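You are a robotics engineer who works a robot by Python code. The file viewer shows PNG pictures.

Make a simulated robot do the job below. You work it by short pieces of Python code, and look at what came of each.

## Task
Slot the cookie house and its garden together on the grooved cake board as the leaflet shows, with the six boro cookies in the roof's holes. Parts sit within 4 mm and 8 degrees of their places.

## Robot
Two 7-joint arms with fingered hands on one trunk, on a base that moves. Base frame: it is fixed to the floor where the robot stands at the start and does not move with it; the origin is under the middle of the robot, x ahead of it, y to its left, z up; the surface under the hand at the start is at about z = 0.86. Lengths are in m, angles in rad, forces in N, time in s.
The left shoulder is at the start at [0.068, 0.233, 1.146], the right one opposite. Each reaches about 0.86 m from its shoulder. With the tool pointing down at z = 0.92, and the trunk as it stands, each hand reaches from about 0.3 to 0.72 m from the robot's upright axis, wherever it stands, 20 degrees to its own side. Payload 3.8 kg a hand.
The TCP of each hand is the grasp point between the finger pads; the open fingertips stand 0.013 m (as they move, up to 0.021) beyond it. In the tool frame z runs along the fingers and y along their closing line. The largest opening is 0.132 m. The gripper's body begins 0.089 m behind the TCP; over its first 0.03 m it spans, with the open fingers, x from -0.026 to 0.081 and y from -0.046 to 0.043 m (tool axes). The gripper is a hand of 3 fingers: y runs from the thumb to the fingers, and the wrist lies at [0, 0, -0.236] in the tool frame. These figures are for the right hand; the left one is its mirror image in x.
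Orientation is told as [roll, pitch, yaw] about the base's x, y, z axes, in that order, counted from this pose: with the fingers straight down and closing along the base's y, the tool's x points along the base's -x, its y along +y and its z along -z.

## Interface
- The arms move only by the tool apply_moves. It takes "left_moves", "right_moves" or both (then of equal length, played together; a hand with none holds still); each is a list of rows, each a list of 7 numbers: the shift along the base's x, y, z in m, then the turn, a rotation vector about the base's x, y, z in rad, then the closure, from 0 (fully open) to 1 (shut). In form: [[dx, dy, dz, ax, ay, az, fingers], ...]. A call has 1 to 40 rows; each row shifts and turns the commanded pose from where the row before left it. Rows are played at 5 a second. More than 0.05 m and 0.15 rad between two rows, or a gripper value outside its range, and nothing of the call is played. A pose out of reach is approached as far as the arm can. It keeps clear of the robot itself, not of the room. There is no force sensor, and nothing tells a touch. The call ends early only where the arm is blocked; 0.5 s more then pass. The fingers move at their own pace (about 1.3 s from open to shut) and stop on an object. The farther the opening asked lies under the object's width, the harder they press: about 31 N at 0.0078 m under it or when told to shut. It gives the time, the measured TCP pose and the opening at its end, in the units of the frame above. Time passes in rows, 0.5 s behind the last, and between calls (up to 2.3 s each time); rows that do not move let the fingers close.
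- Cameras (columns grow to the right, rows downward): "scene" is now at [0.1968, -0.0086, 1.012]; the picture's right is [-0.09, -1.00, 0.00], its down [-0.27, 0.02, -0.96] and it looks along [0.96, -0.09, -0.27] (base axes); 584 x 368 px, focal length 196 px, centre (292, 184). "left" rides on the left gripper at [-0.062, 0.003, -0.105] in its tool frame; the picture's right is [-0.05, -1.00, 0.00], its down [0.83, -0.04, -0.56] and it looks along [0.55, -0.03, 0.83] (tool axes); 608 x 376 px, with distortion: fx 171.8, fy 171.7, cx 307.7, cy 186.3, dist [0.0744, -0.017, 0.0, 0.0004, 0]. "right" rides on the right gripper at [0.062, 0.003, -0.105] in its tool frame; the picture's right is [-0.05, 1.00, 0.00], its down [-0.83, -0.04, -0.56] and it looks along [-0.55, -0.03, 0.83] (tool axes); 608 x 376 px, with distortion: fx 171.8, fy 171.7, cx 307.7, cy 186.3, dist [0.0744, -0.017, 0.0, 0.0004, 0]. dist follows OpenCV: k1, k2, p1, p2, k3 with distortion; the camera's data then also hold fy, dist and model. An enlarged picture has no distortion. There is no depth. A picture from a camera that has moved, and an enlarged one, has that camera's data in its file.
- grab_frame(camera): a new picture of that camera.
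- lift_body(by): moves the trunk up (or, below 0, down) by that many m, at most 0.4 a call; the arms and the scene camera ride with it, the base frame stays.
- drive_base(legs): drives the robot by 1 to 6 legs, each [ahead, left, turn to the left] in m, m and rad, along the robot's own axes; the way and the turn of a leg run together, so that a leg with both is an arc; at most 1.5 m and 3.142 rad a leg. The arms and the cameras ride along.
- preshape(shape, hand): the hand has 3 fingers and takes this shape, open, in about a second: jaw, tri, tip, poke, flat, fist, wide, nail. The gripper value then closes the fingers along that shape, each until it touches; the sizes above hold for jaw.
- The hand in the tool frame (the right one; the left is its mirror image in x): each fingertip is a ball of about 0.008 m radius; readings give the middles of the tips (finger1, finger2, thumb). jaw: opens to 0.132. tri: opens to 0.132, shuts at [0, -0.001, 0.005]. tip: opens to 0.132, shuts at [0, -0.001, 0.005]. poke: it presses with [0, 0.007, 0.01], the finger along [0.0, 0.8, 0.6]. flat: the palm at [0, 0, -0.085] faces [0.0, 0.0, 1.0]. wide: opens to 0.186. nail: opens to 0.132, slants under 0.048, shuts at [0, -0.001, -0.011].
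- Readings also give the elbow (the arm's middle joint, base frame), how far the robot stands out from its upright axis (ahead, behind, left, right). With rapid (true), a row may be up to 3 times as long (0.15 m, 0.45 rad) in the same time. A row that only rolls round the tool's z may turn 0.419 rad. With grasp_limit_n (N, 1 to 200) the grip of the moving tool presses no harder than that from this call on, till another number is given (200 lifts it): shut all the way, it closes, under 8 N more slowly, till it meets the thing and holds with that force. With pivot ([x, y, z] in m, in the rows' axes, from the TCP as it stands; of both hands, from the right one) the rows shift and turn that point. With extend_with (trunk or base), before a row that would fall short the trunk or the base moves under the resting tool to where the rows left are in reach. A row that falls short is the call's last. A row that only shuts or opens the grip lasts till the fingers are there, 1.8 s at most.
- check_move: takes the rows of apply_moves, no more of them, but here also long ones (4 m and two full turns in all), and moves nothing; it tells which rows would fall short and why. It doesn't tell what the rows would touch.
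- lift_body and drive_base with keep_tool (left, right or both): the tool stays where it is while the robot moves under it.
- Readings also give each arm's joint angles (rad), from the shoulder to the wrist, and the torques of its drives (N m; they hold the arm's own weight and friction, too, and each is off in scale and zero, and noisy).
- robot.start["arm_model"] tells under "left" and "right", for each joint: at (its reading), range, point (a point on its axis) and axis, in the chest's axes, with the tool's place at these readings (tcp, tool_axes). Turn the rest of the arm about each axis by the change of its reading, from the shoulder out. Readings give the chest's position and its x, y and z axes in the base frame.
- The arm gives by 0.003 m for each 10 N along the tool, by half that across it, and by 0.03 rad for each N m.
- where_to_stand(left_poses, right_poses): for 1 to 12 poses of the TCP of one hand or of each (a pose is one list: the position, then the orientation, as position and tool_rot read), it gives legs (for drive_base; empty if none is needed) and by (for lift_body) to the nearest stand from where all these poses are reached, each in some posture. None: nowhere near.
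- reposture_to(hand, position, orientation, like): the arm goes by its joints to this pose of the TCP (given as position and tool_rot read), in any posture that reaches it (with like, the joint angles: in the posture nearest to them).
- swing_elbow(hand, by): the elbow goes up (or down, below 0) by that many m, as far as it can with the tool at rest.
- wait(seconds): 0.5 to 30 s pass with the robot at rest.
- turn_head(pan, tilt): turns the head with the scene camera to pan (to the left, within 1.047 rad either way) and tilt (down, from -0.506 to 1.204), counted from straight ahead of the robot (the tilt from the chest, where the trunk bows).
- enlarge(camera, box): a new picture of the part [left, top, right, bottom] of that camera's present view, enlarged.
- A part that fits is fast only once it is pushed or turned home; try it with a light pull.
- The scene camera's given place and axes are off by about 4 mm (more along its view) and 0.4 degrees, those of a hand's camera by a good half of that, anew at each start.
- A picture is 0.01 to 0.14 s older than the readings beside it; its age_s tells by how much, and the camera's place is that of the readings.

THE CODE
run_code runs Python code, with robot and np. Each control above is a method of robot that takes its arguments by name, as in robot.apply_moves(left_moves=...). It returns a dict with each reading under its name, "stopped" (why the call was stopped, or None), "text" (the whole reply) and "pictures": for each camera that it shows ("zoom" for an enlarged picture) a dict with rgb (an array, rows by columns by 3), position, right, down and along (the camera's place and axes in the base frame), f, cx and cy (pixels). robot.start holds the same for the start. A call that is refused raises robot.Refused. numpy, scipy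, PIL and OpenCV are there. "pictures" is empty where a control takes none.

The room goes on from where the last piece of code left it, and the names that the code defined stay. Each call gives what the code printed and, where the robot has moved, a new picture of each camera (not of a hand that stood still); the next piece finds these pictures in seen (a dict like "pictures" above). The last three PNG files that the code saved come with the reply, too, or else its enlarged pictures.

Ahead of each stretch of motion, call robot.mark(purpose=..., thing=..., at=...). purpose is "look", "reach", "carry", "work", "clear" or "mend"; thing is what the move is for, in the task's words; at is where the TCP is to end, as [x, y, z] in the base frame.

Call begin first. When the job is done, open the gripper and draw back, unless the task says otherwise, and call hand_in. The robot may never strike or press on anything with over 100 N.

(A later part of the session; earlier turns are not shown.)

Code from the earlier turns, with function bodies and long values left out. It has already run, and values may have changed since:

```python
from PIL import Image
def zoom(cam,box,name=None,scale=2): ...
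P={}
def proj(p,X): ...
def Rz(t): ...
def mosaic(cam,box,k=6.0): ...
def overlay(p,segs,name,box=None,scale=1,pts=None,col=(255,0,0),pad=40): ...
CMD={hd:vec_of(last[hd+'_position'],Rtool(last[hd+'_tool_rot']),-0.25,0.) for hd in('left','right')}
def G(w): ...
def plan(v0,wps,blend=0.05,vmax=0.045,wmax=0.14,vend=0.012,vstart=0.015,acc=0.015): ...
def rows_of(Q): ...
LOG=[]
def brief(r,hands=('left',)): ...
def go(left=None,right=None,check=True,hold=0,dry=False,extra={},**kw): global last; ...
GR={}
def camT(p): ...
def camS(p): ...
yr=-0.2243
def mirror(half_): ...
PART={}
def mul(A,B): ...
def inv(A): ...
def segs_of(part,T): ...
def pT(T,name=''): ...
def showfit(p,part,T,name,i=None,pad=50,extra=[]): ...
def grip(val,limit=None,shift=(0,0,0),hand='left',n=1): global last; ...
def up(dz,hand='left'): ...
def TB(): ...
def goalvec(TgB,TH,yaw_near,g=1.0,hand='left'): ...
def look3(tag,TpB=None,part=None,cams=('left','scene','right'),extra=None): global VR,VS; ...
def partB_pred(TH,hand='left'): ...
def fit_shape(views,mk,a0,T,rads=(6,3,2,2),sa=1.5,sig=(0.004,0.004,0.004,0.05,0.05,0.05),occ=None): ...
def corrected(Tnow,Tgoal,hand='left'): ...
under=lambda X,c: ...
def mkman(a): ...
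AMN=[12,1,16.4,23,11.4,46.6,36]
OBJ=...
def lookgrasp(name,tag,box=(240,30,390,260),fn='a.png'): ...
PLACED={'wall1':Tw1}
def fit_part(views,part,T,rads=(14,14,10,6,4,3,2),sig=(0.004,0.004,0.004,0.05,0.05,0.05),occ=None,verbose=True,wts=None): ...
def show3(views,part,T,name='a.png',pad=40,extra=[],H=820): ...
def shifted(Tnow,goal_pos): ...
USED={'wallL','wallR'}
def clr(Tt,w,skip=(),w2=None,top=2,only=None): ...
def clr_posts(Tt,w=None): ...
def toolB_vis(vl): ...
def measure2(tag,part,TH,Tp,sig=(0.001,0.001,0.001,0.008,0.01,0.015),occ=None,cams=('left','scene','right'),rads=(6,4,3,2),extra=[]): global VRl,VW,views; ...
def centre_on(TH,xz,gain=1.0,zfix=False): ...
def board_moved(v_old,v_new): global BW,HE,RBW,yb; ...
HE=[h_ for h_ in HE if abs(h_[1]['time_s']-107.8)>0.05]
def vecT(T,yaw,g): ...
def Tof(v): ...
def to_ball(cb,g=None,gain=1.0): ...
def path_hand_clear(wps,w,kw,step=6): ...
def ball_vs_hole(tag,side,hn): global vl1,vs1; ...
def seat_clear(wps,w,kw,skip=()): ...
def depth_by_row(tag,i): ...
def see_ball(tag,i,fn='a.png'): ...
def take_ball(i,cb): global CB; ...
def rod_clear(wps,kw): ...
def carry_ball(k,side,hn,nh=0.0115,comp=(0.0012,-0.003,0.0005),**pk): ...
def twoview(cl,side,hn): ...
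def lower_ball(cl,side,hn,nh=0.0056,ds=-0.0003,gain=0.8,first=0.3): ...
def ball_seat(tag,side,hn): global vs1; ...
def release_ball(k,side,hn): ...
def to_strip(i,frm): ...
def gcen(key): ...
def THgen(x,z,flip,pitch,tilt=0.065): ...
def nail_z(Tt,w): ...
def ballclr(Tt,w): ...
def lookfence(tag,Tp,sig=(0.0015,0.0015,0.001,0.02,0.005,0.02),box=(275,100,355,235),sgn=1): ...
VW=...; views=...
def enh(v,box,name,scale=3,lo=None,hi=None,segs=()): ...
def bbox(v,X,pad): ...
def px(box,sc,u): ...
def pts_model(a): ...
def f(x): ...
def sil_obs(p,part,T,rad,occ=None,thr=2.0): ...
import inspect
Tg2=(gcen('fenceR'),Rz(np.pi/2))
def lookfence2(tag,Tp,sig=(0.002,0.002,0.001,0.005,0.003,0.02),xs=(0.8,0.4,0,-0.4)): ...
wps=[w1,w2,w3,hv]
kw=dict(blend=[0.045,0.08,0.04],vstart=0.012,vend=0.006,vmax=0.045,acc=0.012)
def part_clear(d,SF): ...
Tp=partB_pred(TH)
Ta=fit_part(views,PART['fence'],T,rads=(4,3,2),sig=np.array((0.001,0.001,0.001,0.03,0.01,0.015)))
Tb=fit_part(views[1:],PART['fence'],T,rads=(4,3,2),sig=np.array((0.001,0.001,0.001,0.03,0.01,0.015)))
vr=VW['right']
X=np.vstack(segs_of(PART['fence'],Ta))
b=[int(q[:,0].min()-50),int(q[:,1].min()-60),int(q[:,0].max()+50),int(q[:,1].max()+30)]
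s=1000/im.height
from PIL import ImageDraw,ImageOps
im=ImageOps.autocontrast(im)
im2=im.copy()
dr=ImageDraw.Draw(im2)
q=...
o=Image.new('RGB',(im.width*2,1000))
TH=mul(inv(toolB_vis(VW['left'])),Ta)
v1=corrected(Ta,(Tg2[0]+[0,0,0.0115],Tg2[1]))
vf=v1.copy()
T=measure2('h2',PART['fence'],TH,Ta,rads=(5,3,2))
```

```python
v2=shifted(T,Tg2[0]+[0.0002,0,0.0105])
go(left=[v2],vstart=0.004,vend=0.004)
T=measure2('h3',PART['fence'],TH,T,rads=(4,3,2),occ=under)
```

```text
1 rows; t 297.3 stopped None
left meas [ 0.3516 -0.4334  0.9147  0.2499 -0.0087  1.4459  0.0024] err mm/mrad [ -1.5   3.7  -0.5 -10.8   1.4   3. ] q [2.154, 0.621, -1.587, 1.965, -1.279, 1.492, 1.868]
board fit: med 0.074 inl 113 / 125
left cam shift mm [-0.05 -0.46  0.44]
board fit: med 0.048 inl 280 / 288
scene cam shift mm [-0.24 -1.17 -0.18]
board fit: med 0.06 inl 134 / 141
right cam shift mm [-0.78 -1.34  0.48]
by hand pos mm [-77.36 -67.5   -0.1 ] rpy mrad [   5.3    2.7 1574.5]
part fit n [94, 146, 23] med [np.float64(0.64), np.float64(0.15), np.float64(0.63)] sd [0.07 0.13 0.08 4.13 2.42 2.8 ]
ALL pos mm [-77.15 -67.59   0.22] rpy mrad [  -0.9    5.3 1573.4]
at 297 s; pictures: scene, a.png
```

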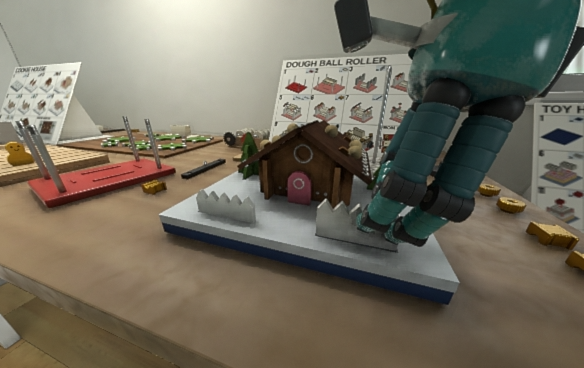

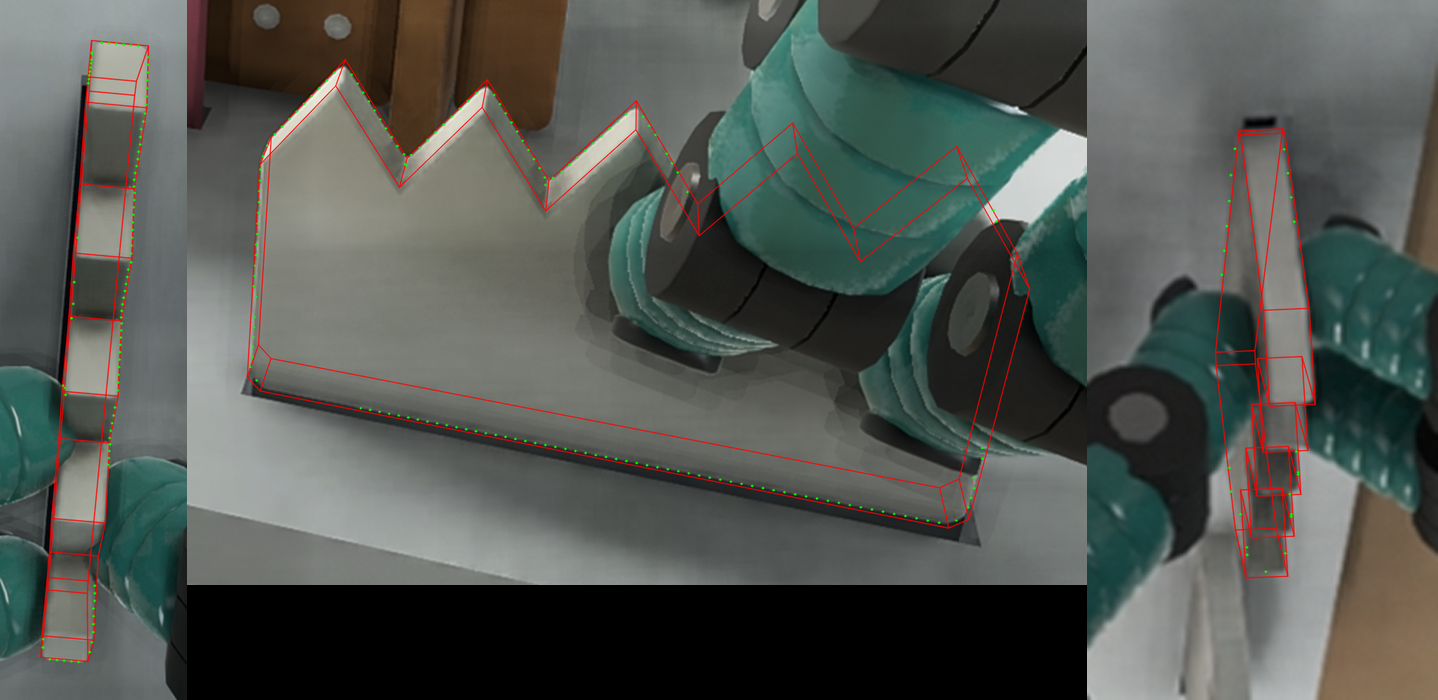

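```python
va=shifted(T,Tg2[0]+[-0.0001,0,0.0100]);vb=va.copy();vb[2]-=0.003
rows=rows_of(np.array([CMD['left'],va,vb]))
r=robot.apply_moves(left_moves=rows);last=r;CMD['left']=vb.copy();LOG.append(({hd:CMD[hd].copy() for hd in CMD},{a:b for a,b in r.items() if a!='pictures'}));brief(r,('left',))
T=measure2('h4',PART['fence'],TH,T,rads=(4,3,2),occ=under)
```

```text
t 298.1 stopped None
left meas [ 0.3496 -0.4334  0.9129  0.2499 -0.0089  1.4449  0.0024] err mm/mrad [ -2.5   3.9   0.9 -10.8   1.1   2. ] q [2.149, 0.616, -1.59, 1.965, -1.286, 1.487, 1.871]
board fit: med 0.102 inl 94 / 124
left cam shift mm [-3.04 -0.97 -3.45]
board fit: med 0.037 inl 223 / 238
scene cam shift mm [-0.2  -1.16 -0.25]
board fit: med 0.063 inl 126 / 131
right cam shift mm [-0.85 -1.31  0.51]
by hand pos mm [-78.42 -69.19  -5.59] rpy mrad [ -19.2    9.2 1588.8]
part fit n [106, 63, 14] med [np.float64(0.48), np.float64(0.66), np.float64(0.88)] sd [ 0.17  0.35  0.15 11.41  6.6   3.  ]
ALL pos mm [-77.91 -68.66  -6.3 ] rpy mrad [ -32.    -6.5 1584.5]
at 298 s; pictures: scene, left, a.png
```

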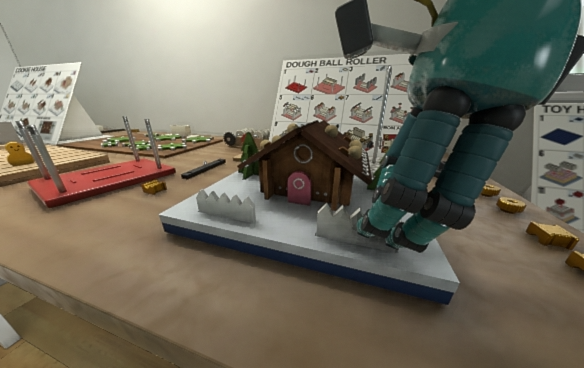

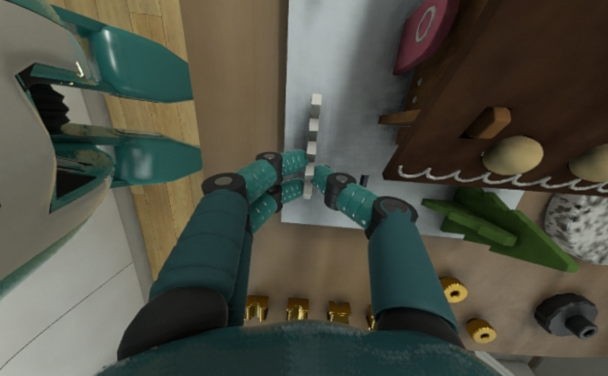

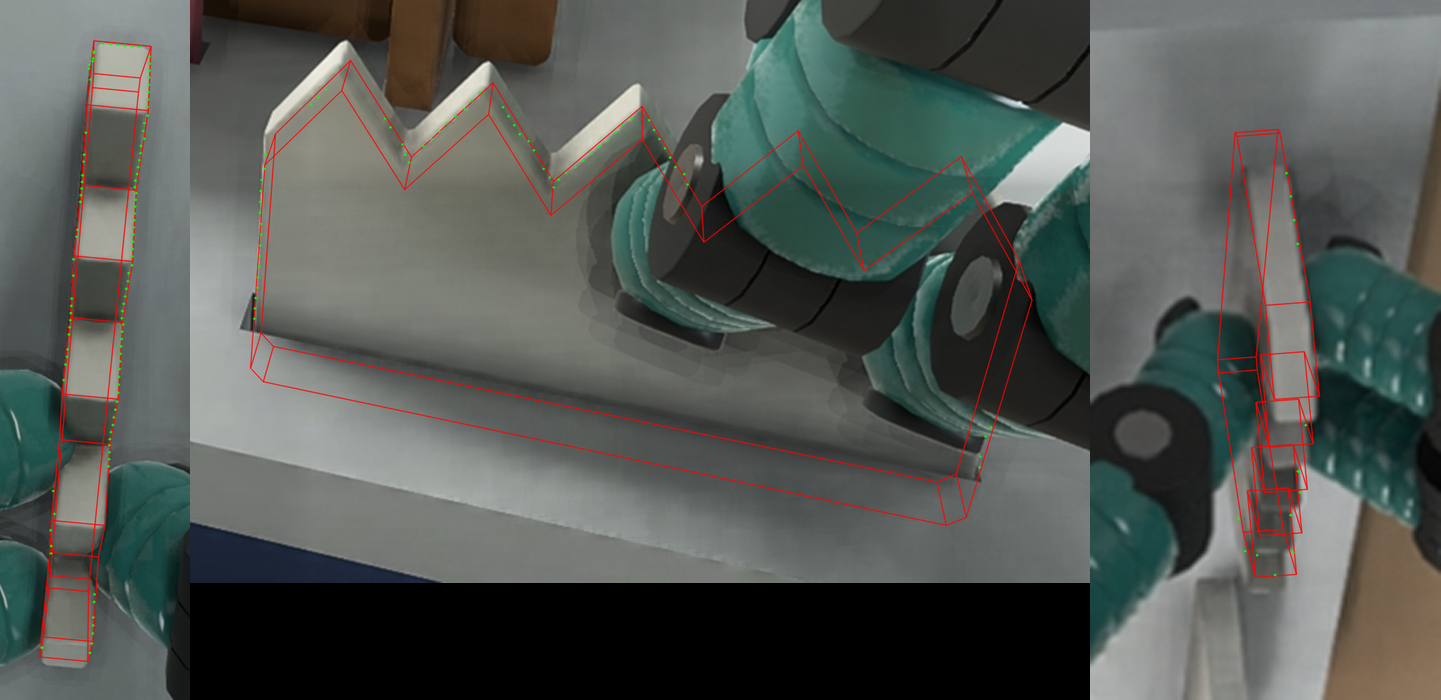

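```python
HE.pop();USED.add('fenceR')
T=fit_part(views[1:],PART['fence'],(Tg2[0]+[0,0,0.0075],Tg2[1]),rads=(5,3,2),occ=under,sig=np.array((0.001,0.001,0.002,0.008,0.01,0.015))*0.3);pT(T,'others')
show3(views[1:],PART['fence'],T,H=700)
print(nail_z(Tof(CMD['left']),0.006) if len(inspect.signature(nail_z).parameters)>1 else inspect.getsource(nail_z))
```

```text
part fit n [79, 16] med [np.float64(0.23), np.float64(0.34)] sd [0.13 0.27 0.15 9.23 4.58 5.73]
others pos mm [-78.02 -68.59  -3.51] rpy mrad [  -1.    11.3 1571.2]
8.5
at 298 s; pictures: a.png
```

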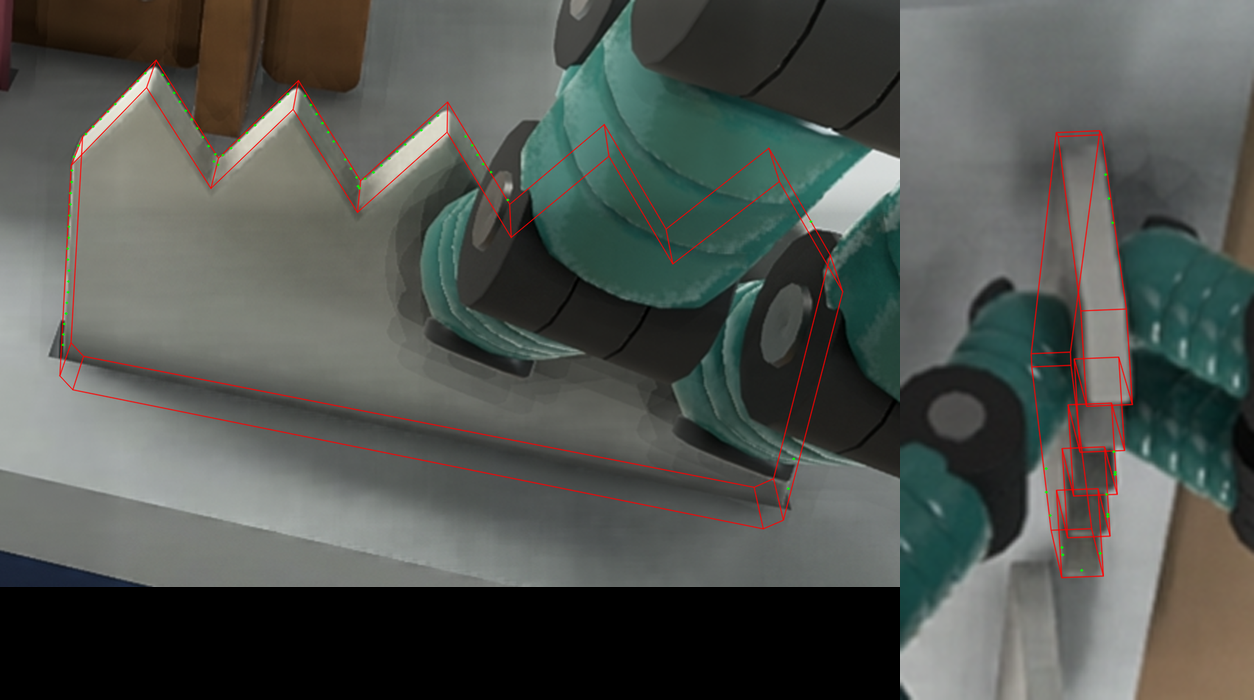

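```python
v3=CMD['left'].copy();v3[:3]+=RBW@np.array([0,0.0003,-0.0052])
go(left=[v3],vstart=0.003,vend=0.003,vmax=0.003)
Tp=(Tg2[0]+[0,0,0.0013],Tg2[1])
VW=look3('h5',Tp,PART['fence'],('scene','right'));views=list(VW.values())
T=fit_part(views,PART['fence'],Tp,rads=(5,3,2),occ=under,sig=np.array((0.001,0.001,0.002,0.008,0.01,0.015))*0.3);pT(T,'others')
show3(views,PART['fence'],T,H=700)
```

```text
2 rows; t 298.8 stopped None
left meas [ 0.3511 -0.4332  0.9066  0.2499 -0.0089  1.4449  0.0024] err mm/mrad [ -1.1   3.8  -0.2 -10.8   1.1   2. ] q [2.142, 0.613, -1.595, 1.965, -1.297, 1.48, 1.874]
board fit: med 0.03 inl 209 / 211
scene cam shift mm [-0.2  -1.19 -0.25]
board fit: med 0.059 inl 124 / 126
right cam shift mm [-0.79 -1.27  0.49]
part fit n [76, 14] med [np.float64(0.23), np.float64(0.12)] sd [0.17 0.23 0.16 4.51 5.71 6.03]
others pos mm [-78.07 -68.39  -8.42] rpy mrad [  -0.5    6.2 1571.7]
at 299 s; pictures: scene, left, a.png
```

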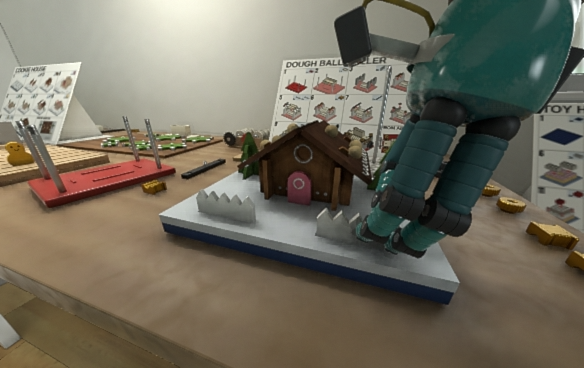

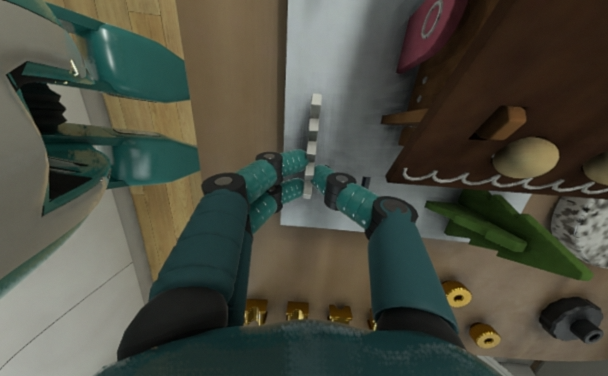

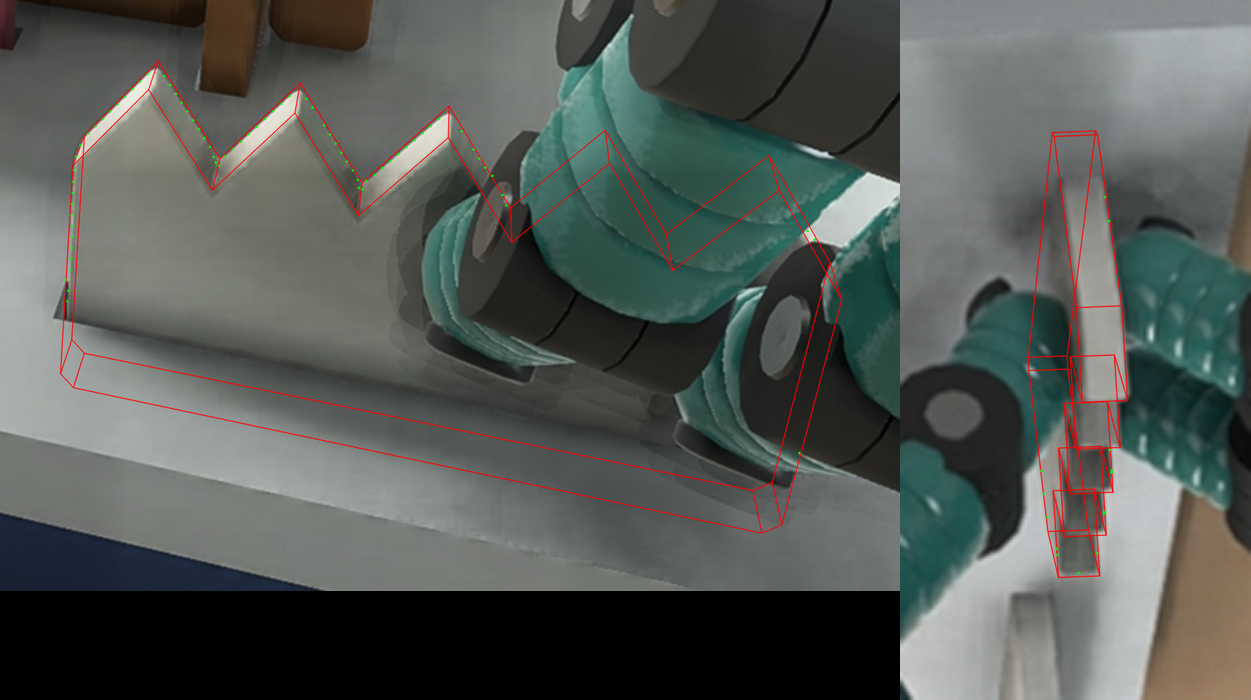

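```python
robot.mark(purpose='clear',thing='second fence',at=[float(x) for x in CMD['left'][:3]])
grip(G(0.013))
VW=look3('h6',Tg2,PART['fence'],('scene','right'));views=list(VW.values())
T=fit_part(views,PART['fence'],Tg2,rads=(4,3,2),occ=under,sig=np.array((0.001,0.001,0.002,0.008,0.01,0.015))*0.3);pT(T,'fence2')
show3(views,PART['fence'],T,H=700)
PLACED['fence2']=T;OBJ['fence2']=('fence',mul(TB(),T))
Tg3=(gcen('man'),Rz(np.pi/2)); print(GR['man'],AMN)
for z in (27,30,34,46):
  for pitch in (-0.2,0,0.15):
    for flip in (0,):
        THm=THgen(0,z,flip,pitch);pv=goalvec(Tg3,THm,1.41)
        print(z,pitch,flip,clr(Tof(pv),0.013,top=3),nail_z(Tof(pv),0.006))
```

```text
t 300.1 stopped None
left meas [ 0.3512 -0.4331  0.9068  0.2499 -0.0089  1.4449  0.0117] err mm/mrad [ -1.    3.9   0.  -10.8   1.1   2. ] q [2.142, 0.613, -1.595, 1.965, -1.297, 1.48, 1.874]
[[-0.0119, 0.014, 0.0057], [0.0117, 0.0142, 0.0052], [0.0, -0.0152, 0.0038]]
board fit: med 0.034 inl 205 / 209
scene cam shift mm [-0.22 -1.18 -0.23]
board fit: med 0.058 inl 121 / 122
right cam shift mm [-0.77 -1.25  0.54]
part fit n [79, 26] med [np.float64(0.17), np.float64(0.24)] sd [0.11 0.2  0.14 4.03 3.58 6.  ]
fence2 pos mm [-78.08 -68.46  -9.69] rpy mrad [  -0.4   -0.1 1578.1]
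[-0.0334 -0.0267 -0.1128 -0.0872] [12, 1, 16.4, 23, 11.4, 46.6, 36]
27 -0.2 0 [(5.6, 'roof2', 56), (6.7, 'fence2', 8), (14.6, 'roof1', 78)] 3.5
27 0 0 [(8.2, 'fence2', 6), (11.5, 'roof2', 55), (13.9, 'treeA1', 59)] 6.3
27 0.15 0 [(9.0, 'fence2', 6), (13.3, 'treeA1', 59), (15.3, 'roof2', 55)] 4.2
30 -0.2 0 [(6.5, 'roof2', 55), (7.6, 'fence2', 6), (17.1, 'roof1', 78)] 6.5
30 0 0 [(9.3, 'fence2', 6), (11.5, 'roof2', 55), (15.1, 'treeA1', 59)] 9.3
30 0.15 0 [(10.3, 'fence2', 6), (14.5, 'treeA1', 59), (14.8, 'roof2', 1)] 7.2
34 -0.2 0 [(7.3, 'roof2', 55), (9.3, 'fence2', 6), (19.1, 'treeA1', 59)] 10.5
34 0 0 [(11.4, 'fence2', 6), (11.6, 'roof2', 54), (17.0, 'treeA1', 59)] 13.3
34 0.15 0 [(12.3, 'roof2', 0), (12.6, 'fence2', 6), (16.4, 'treeA1', 59)] 11.2
46 -0.2 0 [(8.6, 'roof2', 0), (17.3, 'fence2', 5), (22.9, 'treeB1', 59)] 22.5
46 0 0 [(7.5, 'roof2', 0), (19.6, 'fence2', 4), (20.7, 'treeB1', 59)] 25.3
46 0.15 0 [(7.0, 'roof2', 0), (20.1, 'treeB1', 59), (21.0, 'fence2', 4)] 23.2
at 300 s; pictures: scene, left, a.png
```

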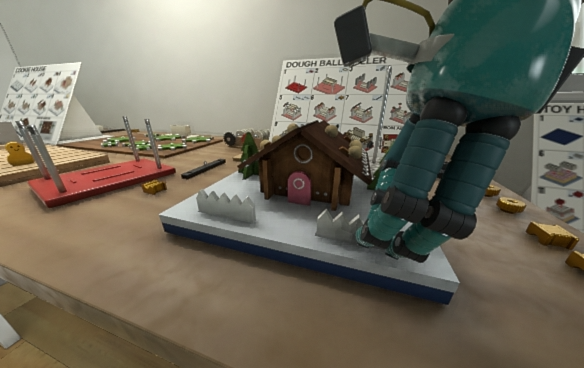

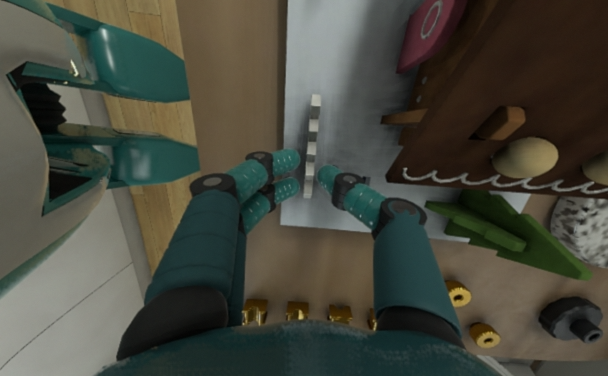

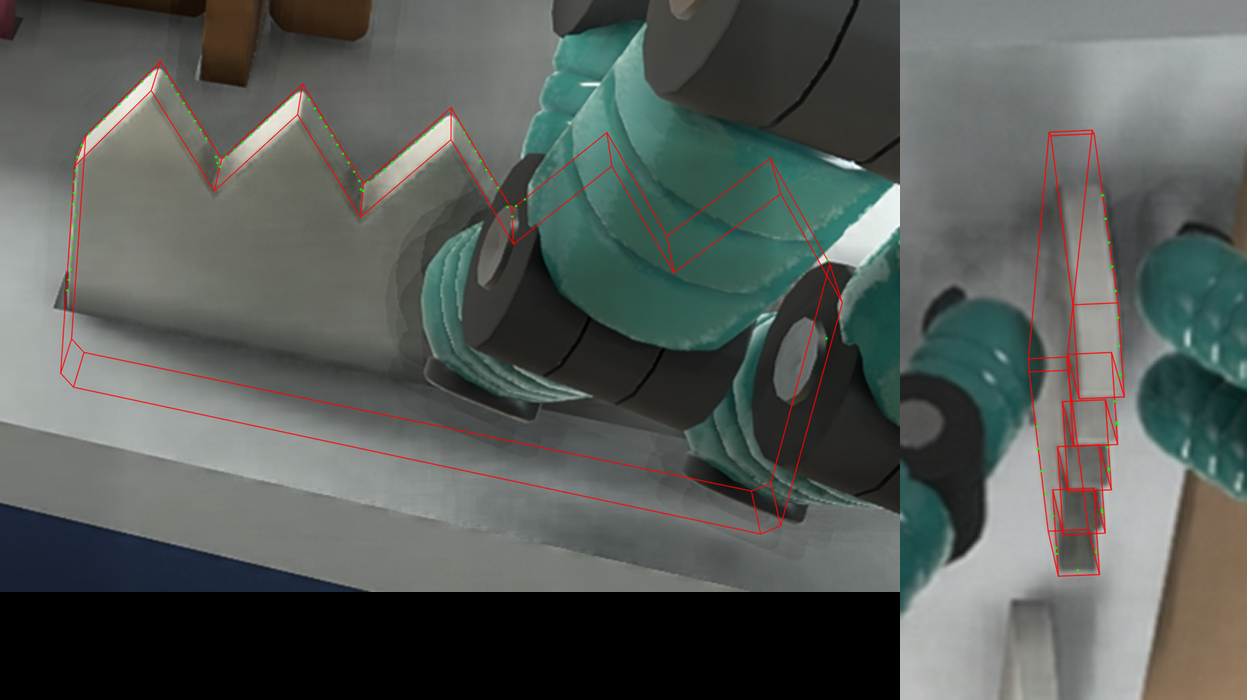

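```python
p=zoom('scene',[0,130,60,175]) if 'zoom' in globals() else None
Image.fromarray(p['rgb']).resize((p['rgb'].shape[1]*2,p['rgb'].shape[0]*2),Image.LANCZOS).save('a.png')
```

```text
at 300 s; pictures: a.png
```

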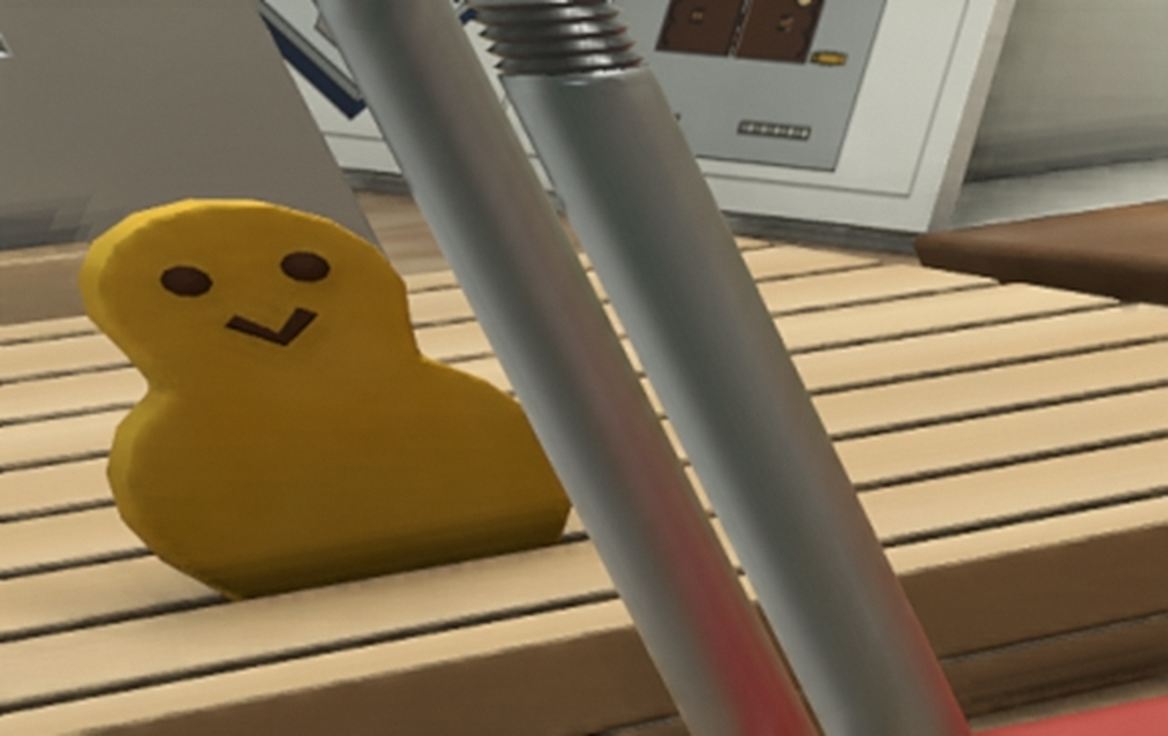

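```python
p['cam']='scene';vs=camS(p);Tm=OBJ['man'][1]
occm=lambda X,c:X[2]<0.8795
overlay(vs,segs_of(PART['man'],Tm),'b.png',box='auto',pad=60,scale=2)
T1=fit_part([vs],PART['man'],Tm,rads=(20,14,8,4),occ=occm,sig=(0.004,0.0005,0.004,0.002,0.003,0.002));pT(T1,'rigid')
am,T2=fit_shape([vs],mkman,np.array(AMN,float),T1,rads=(8,5,3,3),sa=1.5,sig=(0.002,0.0003,0.0003,0.002,0.004,0.002),occ=occm);pT(T2,'shape')
overlay(vs,segs_of(mkman(am),T2),'a.png',box='auto',pad=60,scale=2.5,pts=fit_part.OB[0][2])
```

```text
part fit n [61] med [np.float64(0.82)] sd [0.3  0.74 0.14 3.01 6.77 3.02]
rigid pos mm [494.99 218.62 866.35] rpy mrad [   0.1   22.7 -224.4]
shape n [61] med 0.31 
 a [12.04  1.   16.84 23.46 11.59 46.26 37.09] 
 sd [0.64 1.5  0.08 0.33 0.09 0.33 0.58]
shape pos mm [495.67 218.47 866.35] rpy mrad [   0.1   10.3 -224.5]
at 300 s; pictures: b.png, a.png
```

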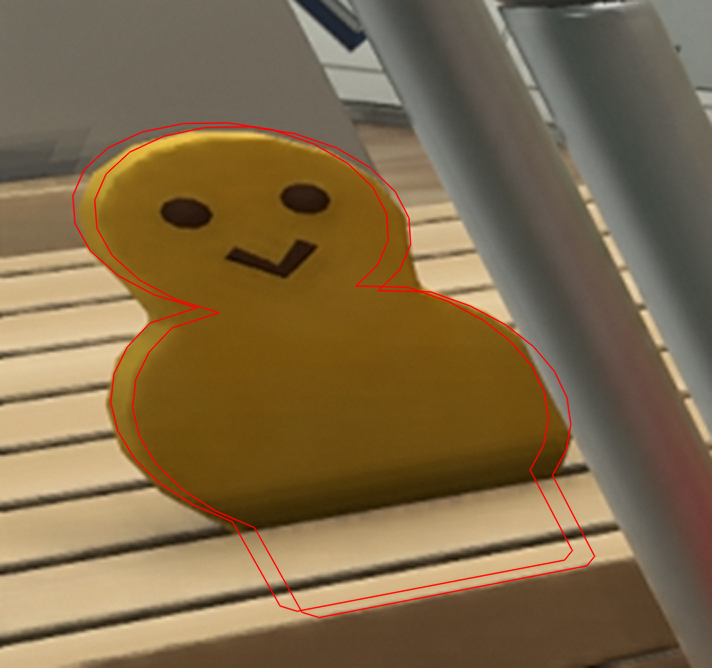

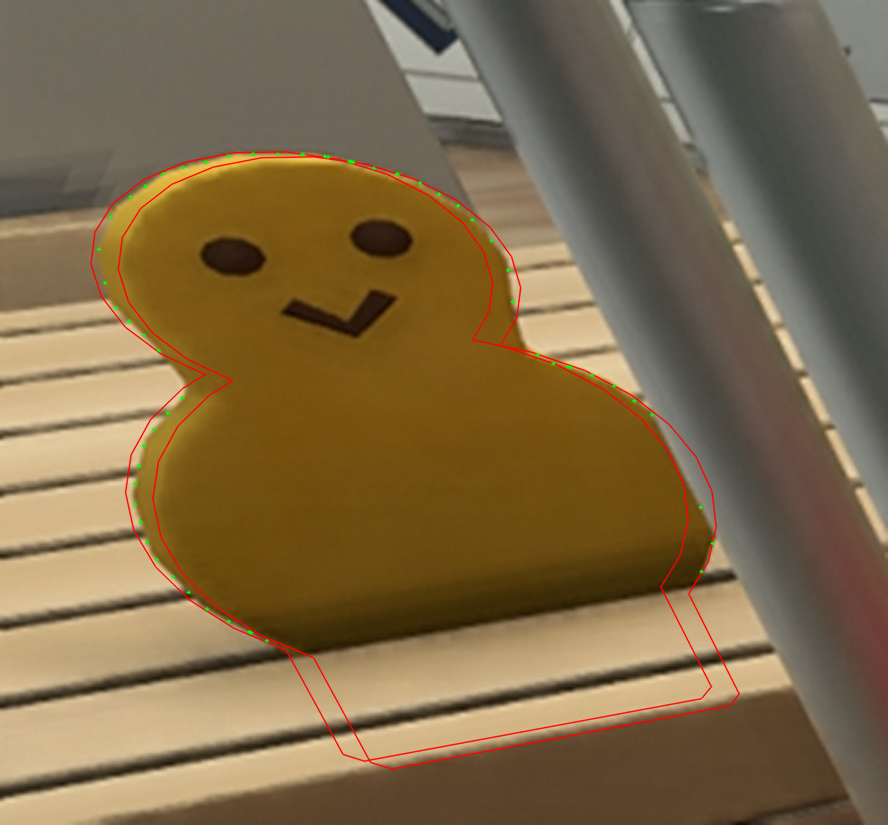

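```python
def mkman2(a):
    L,rb,zb,rh,zh,wn,zn=a
    b=[(rb*np.cos(t),zb+rb*np.sin(t)) for t in np.linspace(-np.arccos(min(L/rb,1)),0.72,8)]
    hd=[(rh*np.cos(t),zh+rh*np.sin(t)) for t in np.linspace(-0.3,np.pi/2,8)];hd[-1]=(0,zh+rh)
    return dict(o=mirror([(L-1,0),(L,1)]+b+[(wn,zn)]+hd),t=0.006,holes=[],col='yellow')
am,T2=fit_shape([vs],mkman2,np.array([12,16.6,23.3,11.5,46.3,9.3,37]),T2,rads=(6,4,3,3),sa=1.0,sig=(0.002,0.0003,0.0003,0.002,0.003,0.002),occ=occm);pT(T2,'shape')
overlay(vs,segs_of(mkman2(am),T2),'a.png',box='auto',pad=60,scale=2.5,pts=fit_part.OB[0][2])
PART['man']=mkman2(am)
THm=THgen(0,27.5,0,0.06);Tmw=(np.array([0.4960,0.2180,0.867]),Tm[1])
Tt=mul(Tmw,inv(THm));gv=vecT(Tt,yr,G(0.02));print(gv,clr_posts(Tt))
pv=goalvec(Tg3,THm,1.41);print(pv,clr(Tof(pv),0.013,top=4),nail_z(Tof(pv),0.006))
c=CMD['left'].copy()
w1=c.copy();w1[:3]+=RBW@np.array([-0.001,-0.004,0.035])
w2=c.copy();w2[:3]+=RBW@np.array([-0.006,-0.004,0.0]);w2[2]=1.0
g3=gv.copy();g3[:3]+=[0.0008,-0.0028,0.004]
w2b=c+(g3-c)*0.25;w2b[:3]=[0.368,-0.28,1.012]
w3=g3.copy();w3[2]=1.012;w3[0]-=0.006;w3[1]-=0.025
w4=g3.copy();w4[2]+=0.045
wps=[w1,w2,w2b,w3,w4,g3];kw=dict(blend=[0.015,0.045,0.07,0.045,0.02],vstart=0.008,vend=0.008,vmax=0.045,acc=0.012)
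D,T_=plan(CMD['left'],wps,**kw)
for d in D[::24]: print(d.round(3),clr(Tof(d),0.132*(1-d[6]),top=2),clr_posts(Tof(d)))
print(seat_clear(wps,0.016,kw))
go(left=wps,dry=True,**kw)
```

```text
shape n [68] med 0.33 
 a [11.51 16.83 23.5  11.5  46.36  9.97 37.08] 
 sd [1.05 0.08 0.31 0.09 0.31 0.17 0.39]
shape pos mm [495.66 218.47 866.38] rpy mrad [   0.1   10.2 -224.5]
[ 0.4957  0.218   0.899   0.0501 -0.0729 -0.2223  0.8485] 65.6
[ 0.3959 -0.4551  0.9063  0.0695  0.0547  1.4127  1.    ] [(8.9, 'fence2', 6), (13.0, 'roof2', 55), (13.7, 'treeA1', 59), (19.5, 'treeB1', 59)] 6.0
[ 0.352 -0.437  0.907  0.261 -0.01   1.443  0.902] [(1.3, 'fence2', 23), (8.3, 'roof2', 56)] 386.1
[ 0.351 -0.44   0.93   0.261 -0.01   1.443  0.902] [(7.4, 'fence2', 23), (18.4, 'roof2', 51)] 388.8
[ 0.35  -0.441  0.948  0.261 -0.01   1.443  0.902] [(22.6, 'fence2', 45), (27.2, 'roof2', 67)] 390.1
[ 0.348 -0.44   0.97   0.261 -0.01   1.443  0.902] [(39.1, 'roof2', 67), (42.1, 'fence2', 45)] 390.8
[ 0.348 -0.425  0.996  0.256 -0.012  1.403  0.9  ] [(51.2, 'roof2', 67), (63.0, 'gable2', 67)] 379.9
[ 0.353 -0.388  1.004  0.243 -0.015  1.307  0.897] [(41.5, 'roof2', 67), (51.3, 'roof1', 67)] 349.8
[ 0.356 -0.364  1.006  0.236 -0.018  1.245  0.895] [(34.9, 'roof2', 67), (38.7, 'roof1', 67)] 330.2
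[ 0.363 -0.317  1.009  0.22  -0.022  1.123  0.891] [(41.9, 'roof1', 68), (47.4, 'roof2', 68)] 291.8
[ 0.38  -0.233  1.012  0.192 -0.03   0.902  0.884] [(79.0, 'roof1', 68), (84.1, 'fence1', 68)] 198.3
[ 0.39  -0.195  1.012  0.179 -0.034  0.8    0.881] [(96.9, 'fence1', 68), (99.1, 'roof1', 68)] 156.5
[ 0.396 -0.172  1.012  0.172 -0.037  0.738  0.879] [(110.3, 'fence1', 68), (115.2, 'roof1', 68)] 132.0
[ 0.402 -0.148  1.012  0.164 -0.039  0.677  0.877] [(126.4, 'fence1', 68), (133.3, 'roof1', 68)] 108.9
[ 0.408 -0.125  1.012  0.156 -0.041  0.615  0.875] [] 87.8
[ 0.414 -0.102  1.012  0.148 -0.044  0.553  0.873] [] 70.3
[ 0.421 -0.078  1.012  0.14  -0.046  0.491  0.871] [] 59.4
[ 0.427 -0.055  1.012  0.132 -0.048  0.429  0.869] [] 55.2
[ 0.433 -0.032  1.012  0.125 -0.051  0.367  0.867] [] 51.5
[ 0.439 -0.009  1.012  0.117 -0.053  0.306  0.865] [] 48.3
[ 0.445  0.015  1.012  0.109 -0.055  0.244  0.863] [] 47.3
[ 0.451  0.038  1.012  0.101 -0.058  0.182  0.861] [] 48.2
[ 0.457  0.061  1.012  0.093 -0.06   0.12   0.859] [] 49.5
[ 0.463  0.085  1.012  0.086 -0.062  0.058  0.857] [] 48.4
[ 0.469  0.108  1.012  0.078 -0.065 -0.004  0.855] [(113.4, 'man', 21)] 46.1
[ 0.475  0.131  1.012  0.07  -0.067 -0.065  0.853] [(97.0, 'man', 22)] 44.2
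[ 0.483  0.163  1.011  0.059 -0.07  -0.149  0.851] [(78.3, 'man', 44)] 45.0
[ 0.492  0.197  0.99   0.051 -0.073 -0.219  0.849] [(50.8, 'man', 44)] 55.1
[ 0.495  0.209  0.964  0.05  -0.073 -0.222  0.848] [(25.7, 'man', 44)] 60.9
[ 0.496  0.215  0.94   0.05  -0.073 -0.222  0.848] [(9.3, 'man', 23)] 65.0
[ 0.497  0.215  0.916  0.05  -0.073 -0.222  0.848] [(4.1, 'man', 23)] 64.2
37.5
22 rows; every row is in reach
left fingertips at the last pose, as now bent (base frame): [[0.51, 0.23, 0.898], [0.486, 0.236, 0.898], [0.492, 0.205, 0.898]]
at 300 s; pictures: scene, a.png
```

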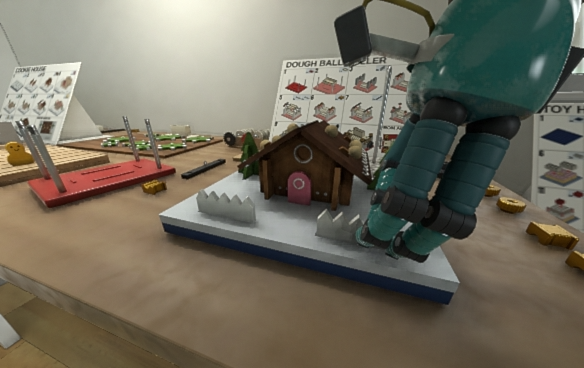

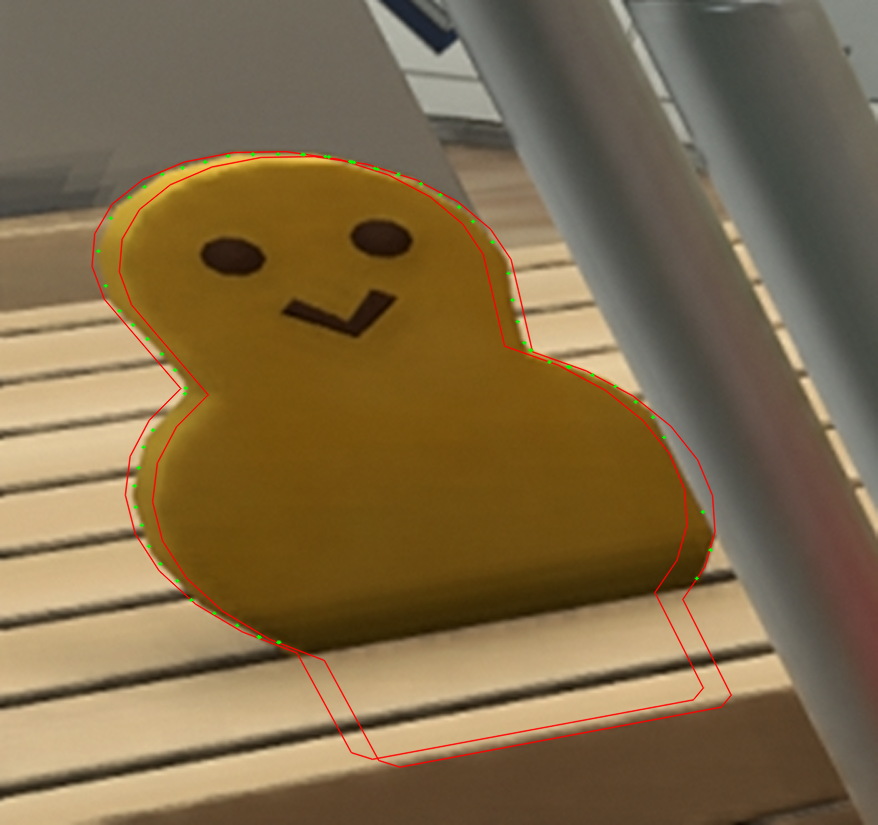

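```python
OBJ['man']=('man',Tmw)
robot.mark(purpose='reach',thing='gingerbread man',at=[float(x) for x in gv[:3]])
go(left=wps,**kw)
Tmn=lookgrasp('man','m1',box=(265,60,365,245))
cv=centre_on(Tmn,(0,27.5),zfix=True);print(cv-CMD['left']);pT(THm,'nominal')
```

```text
22 rows; t 305.1 stopped None
left meas [ 0.4944  0.2186  0.9023  0.0502 -0.0628 -0.2254  0.0185] err mm/mrad [-2.1  3.4 -0.7  0.1 10.  -3.1] q [1.852, 2.126, -1.936, 1.48, -1.274, 1.178, -1.88]
part fit n [109] med [np.float64(0.29)] sd [0.25 0.05 0.51 1.58 3.69 3.7 ]
pred pos mm [ 0.07 -2.45 35.26] rpy mrad [ 3078.6   -50.1 -3141.1]
seen pos mm [ 0.72 -1.72 36.12] rpy mrad [ 3080.2   -49.3 -3134.7]
[ 0.001   0.0003 -0.0041  0.      0.      0.      0.    ]
nominal pos mm [ 1.65 -2.06 31.89] rpy mrad [ 3076.5   -59.9 -3137.7]
at 305 s; pictures: scene, left, a.png
```

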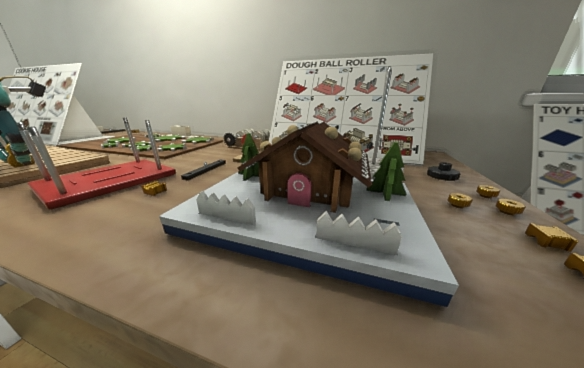

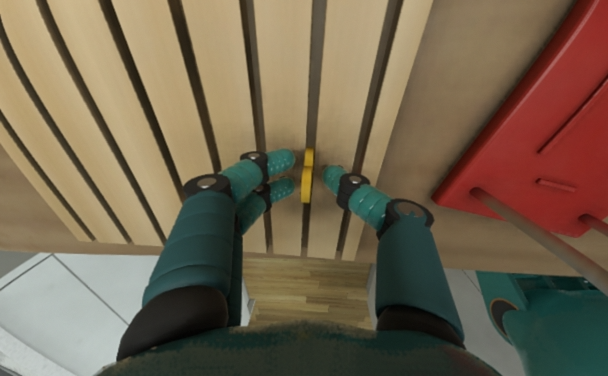

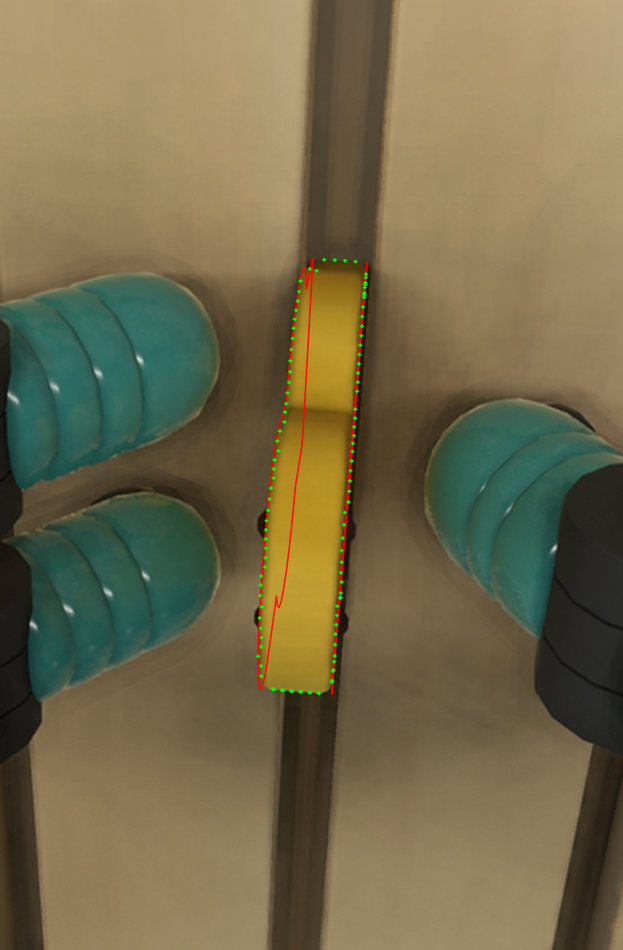

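```python
cv[6]=G(0.013);cv[2]+=0.0003
go(left=[cv],vstart=0.006,vend=0.006)
Tmn=lookgrasp('man','m2',box=(265,90,365,245))
cv=centre_on(Tmn,(0,27.5),zfix=True);print(cv-CMD['left'])
```

```text
1 rows; t 305.8 stopped None
left meas [ 0.4958  0.2186  0.8989  0.0502 -0.0628 -0.2254  0.0171] err mm/mrad [-1.7  3.1 -0.3  0.1 10.  -3.1] q [1.847, 2.119, -1.944, 1.475, -1.269, 1.168, -1.883]
part fit n [124] med [np.float64(0.29)] sd [ 0.35  0.05  1.13  1.48 11.82  3.04]
pred pos mm [ 1.26 -2.55 31.78] rpy mrad [ 3078.6   -50.1 -3141.1]
seen pos mm [ 2.13 -2.03 33.84] rpy mrad [ 3079.1   -38.5 -3137.1]
[-0.0009  0.0003 -0.002   0.      0.      0.      0.    ]
at 306 s; pictures: scene, left, a.png
```

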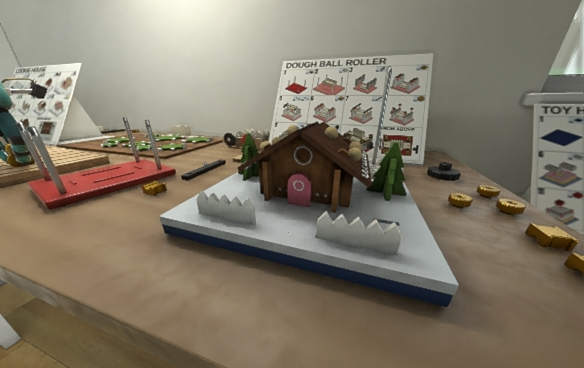

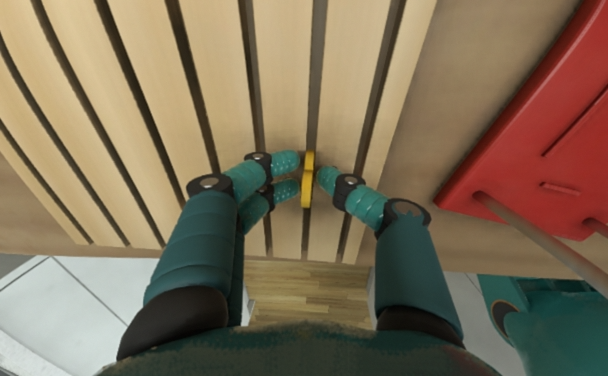

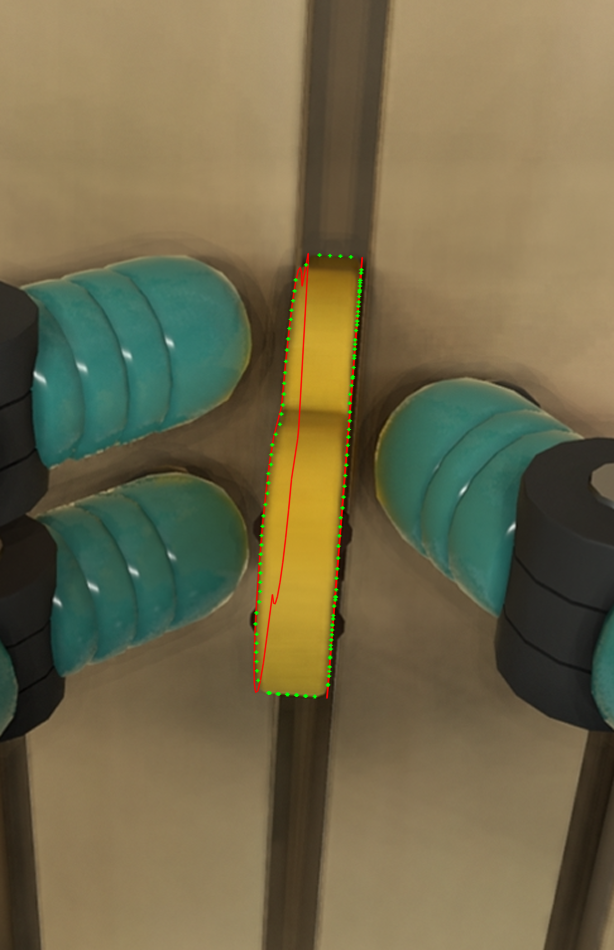

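```python
grip(1.0,12,shift=(0,0.0002,-0.0007))
robot.mark(purpose='carry',thing='gingerbread man',at=[float(x) for x in pv[:3]])
go(left=[up(0.02)],vstart=0.006,vend=0.012)
P['m3']=mosaic('left',[265,90,365,245]);v=camT(P['m3'])
T0=(np.array([0.0015,-0.0021,0.0318]),THm[1])
TH=fit_part([v],PART['man'],T0,sig=(0.002,0.002,0.0007,0.02,0.005,0.02),rads=(8,5,3,2));pT(TH,'in tool');pT(THm,'nominal')
showfit(v,PART['man'],TH,'a.png',0,pad=200)
```

```text
t 307.0 stopped None
left meas [ 0.4971  0.2188  0.898   0.0502 -0.0628 -0.2254  0.0077] err mm/mrad [-0.4  3.1 -0.5  0.1 10.  -3.1] q [1.847, 2.115, -1.948, 1.468, -1.264, 1.164, -1.887]
[[-0.0123, 0.009, 0.0033], [0.0119, 0.0093, 0.0039], [0.0011, -0.0089, 0.0017]]
2 rows; t 307.8 stopped None
left meas [ 0.496   0.2191  0.9191  0.0494 -0.0666 -0.2233  0.0072] err mm/mrad [-1.5  3.4  0.6 -0.7  6.2 -0.9] q [1.852, 2.135, -1.885, 1.466, -1.279, 1.23, -1.887]
part fit n [48] med [np.float64(0.19)] sd [0.36 0.07 1.   2.52 8.84 5.28]
in tool pos mm [ 2.29 -2.73 31.8 ] rpy mrad [ 3029.6   -57.5 -3124.9]
nominal pos mm [ 1.65 -2.06 31.89] rpy mrad [ 3076.5   -59.9 -3137.7]
at 308 s; pictures: scene, left, a.png
```

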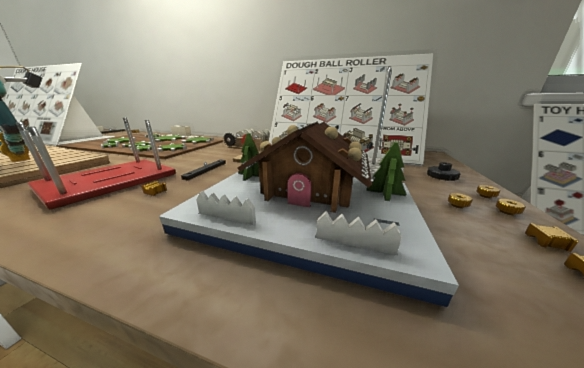

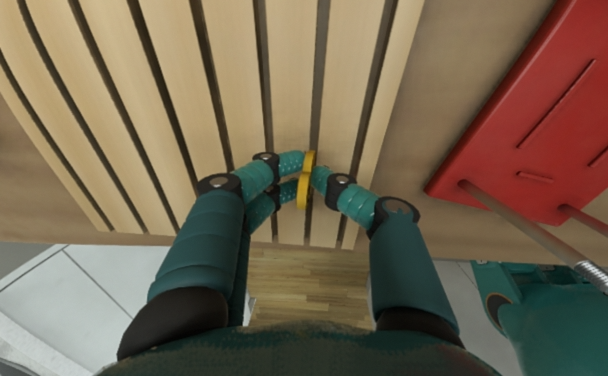

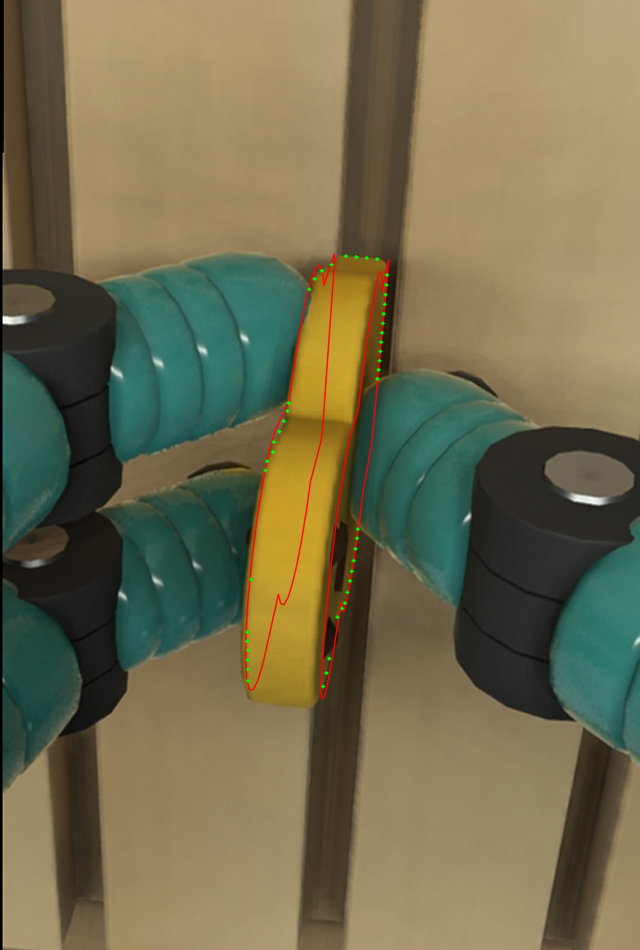

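```python
TH=fit_part([v],PART['man'],TH,sig=(0.002,0.002,0.001,0.03,0.02,0.02),rads=(16,12,8,5,3,2));pT(TH,'in tool')
showfit(v,PART['man'],TH,'a.png',0,pad=200)
del OBJ['man']
pv=goalvec(Tg3,TH,1.41);print(pv,clr(Tof(pv),0.013,top=4),clr(Tof(pv),0.006,top=4),nail_z(Tof(pv),0.006))
```

```text
part fit n [58] med [np.float64(0.29)] sd [ 0.36  0.08  1.16  3.42 12.97  8.31]
in tool pos mm [ 2.14 -2.74 31.79] rpy mrad [ 3022.7   -28.5 -3125.4]
[ 0.3972 -0.4538  0.9062  0.0471  0.1128  1.4252  1.    ] [(10.3, 'fence2', 6), (10.4, 'roof2', 56), (10.5, 'treeA1', 59), (16.5, 'treeB1', 59)] [(10.4, 'roof2', 56), (12.7, 'treeA1', 59), (13.0, 'fence2', 6), (19.3, 'treeB1', 59)] 6.0
at 308 s; pictures: a.png
```

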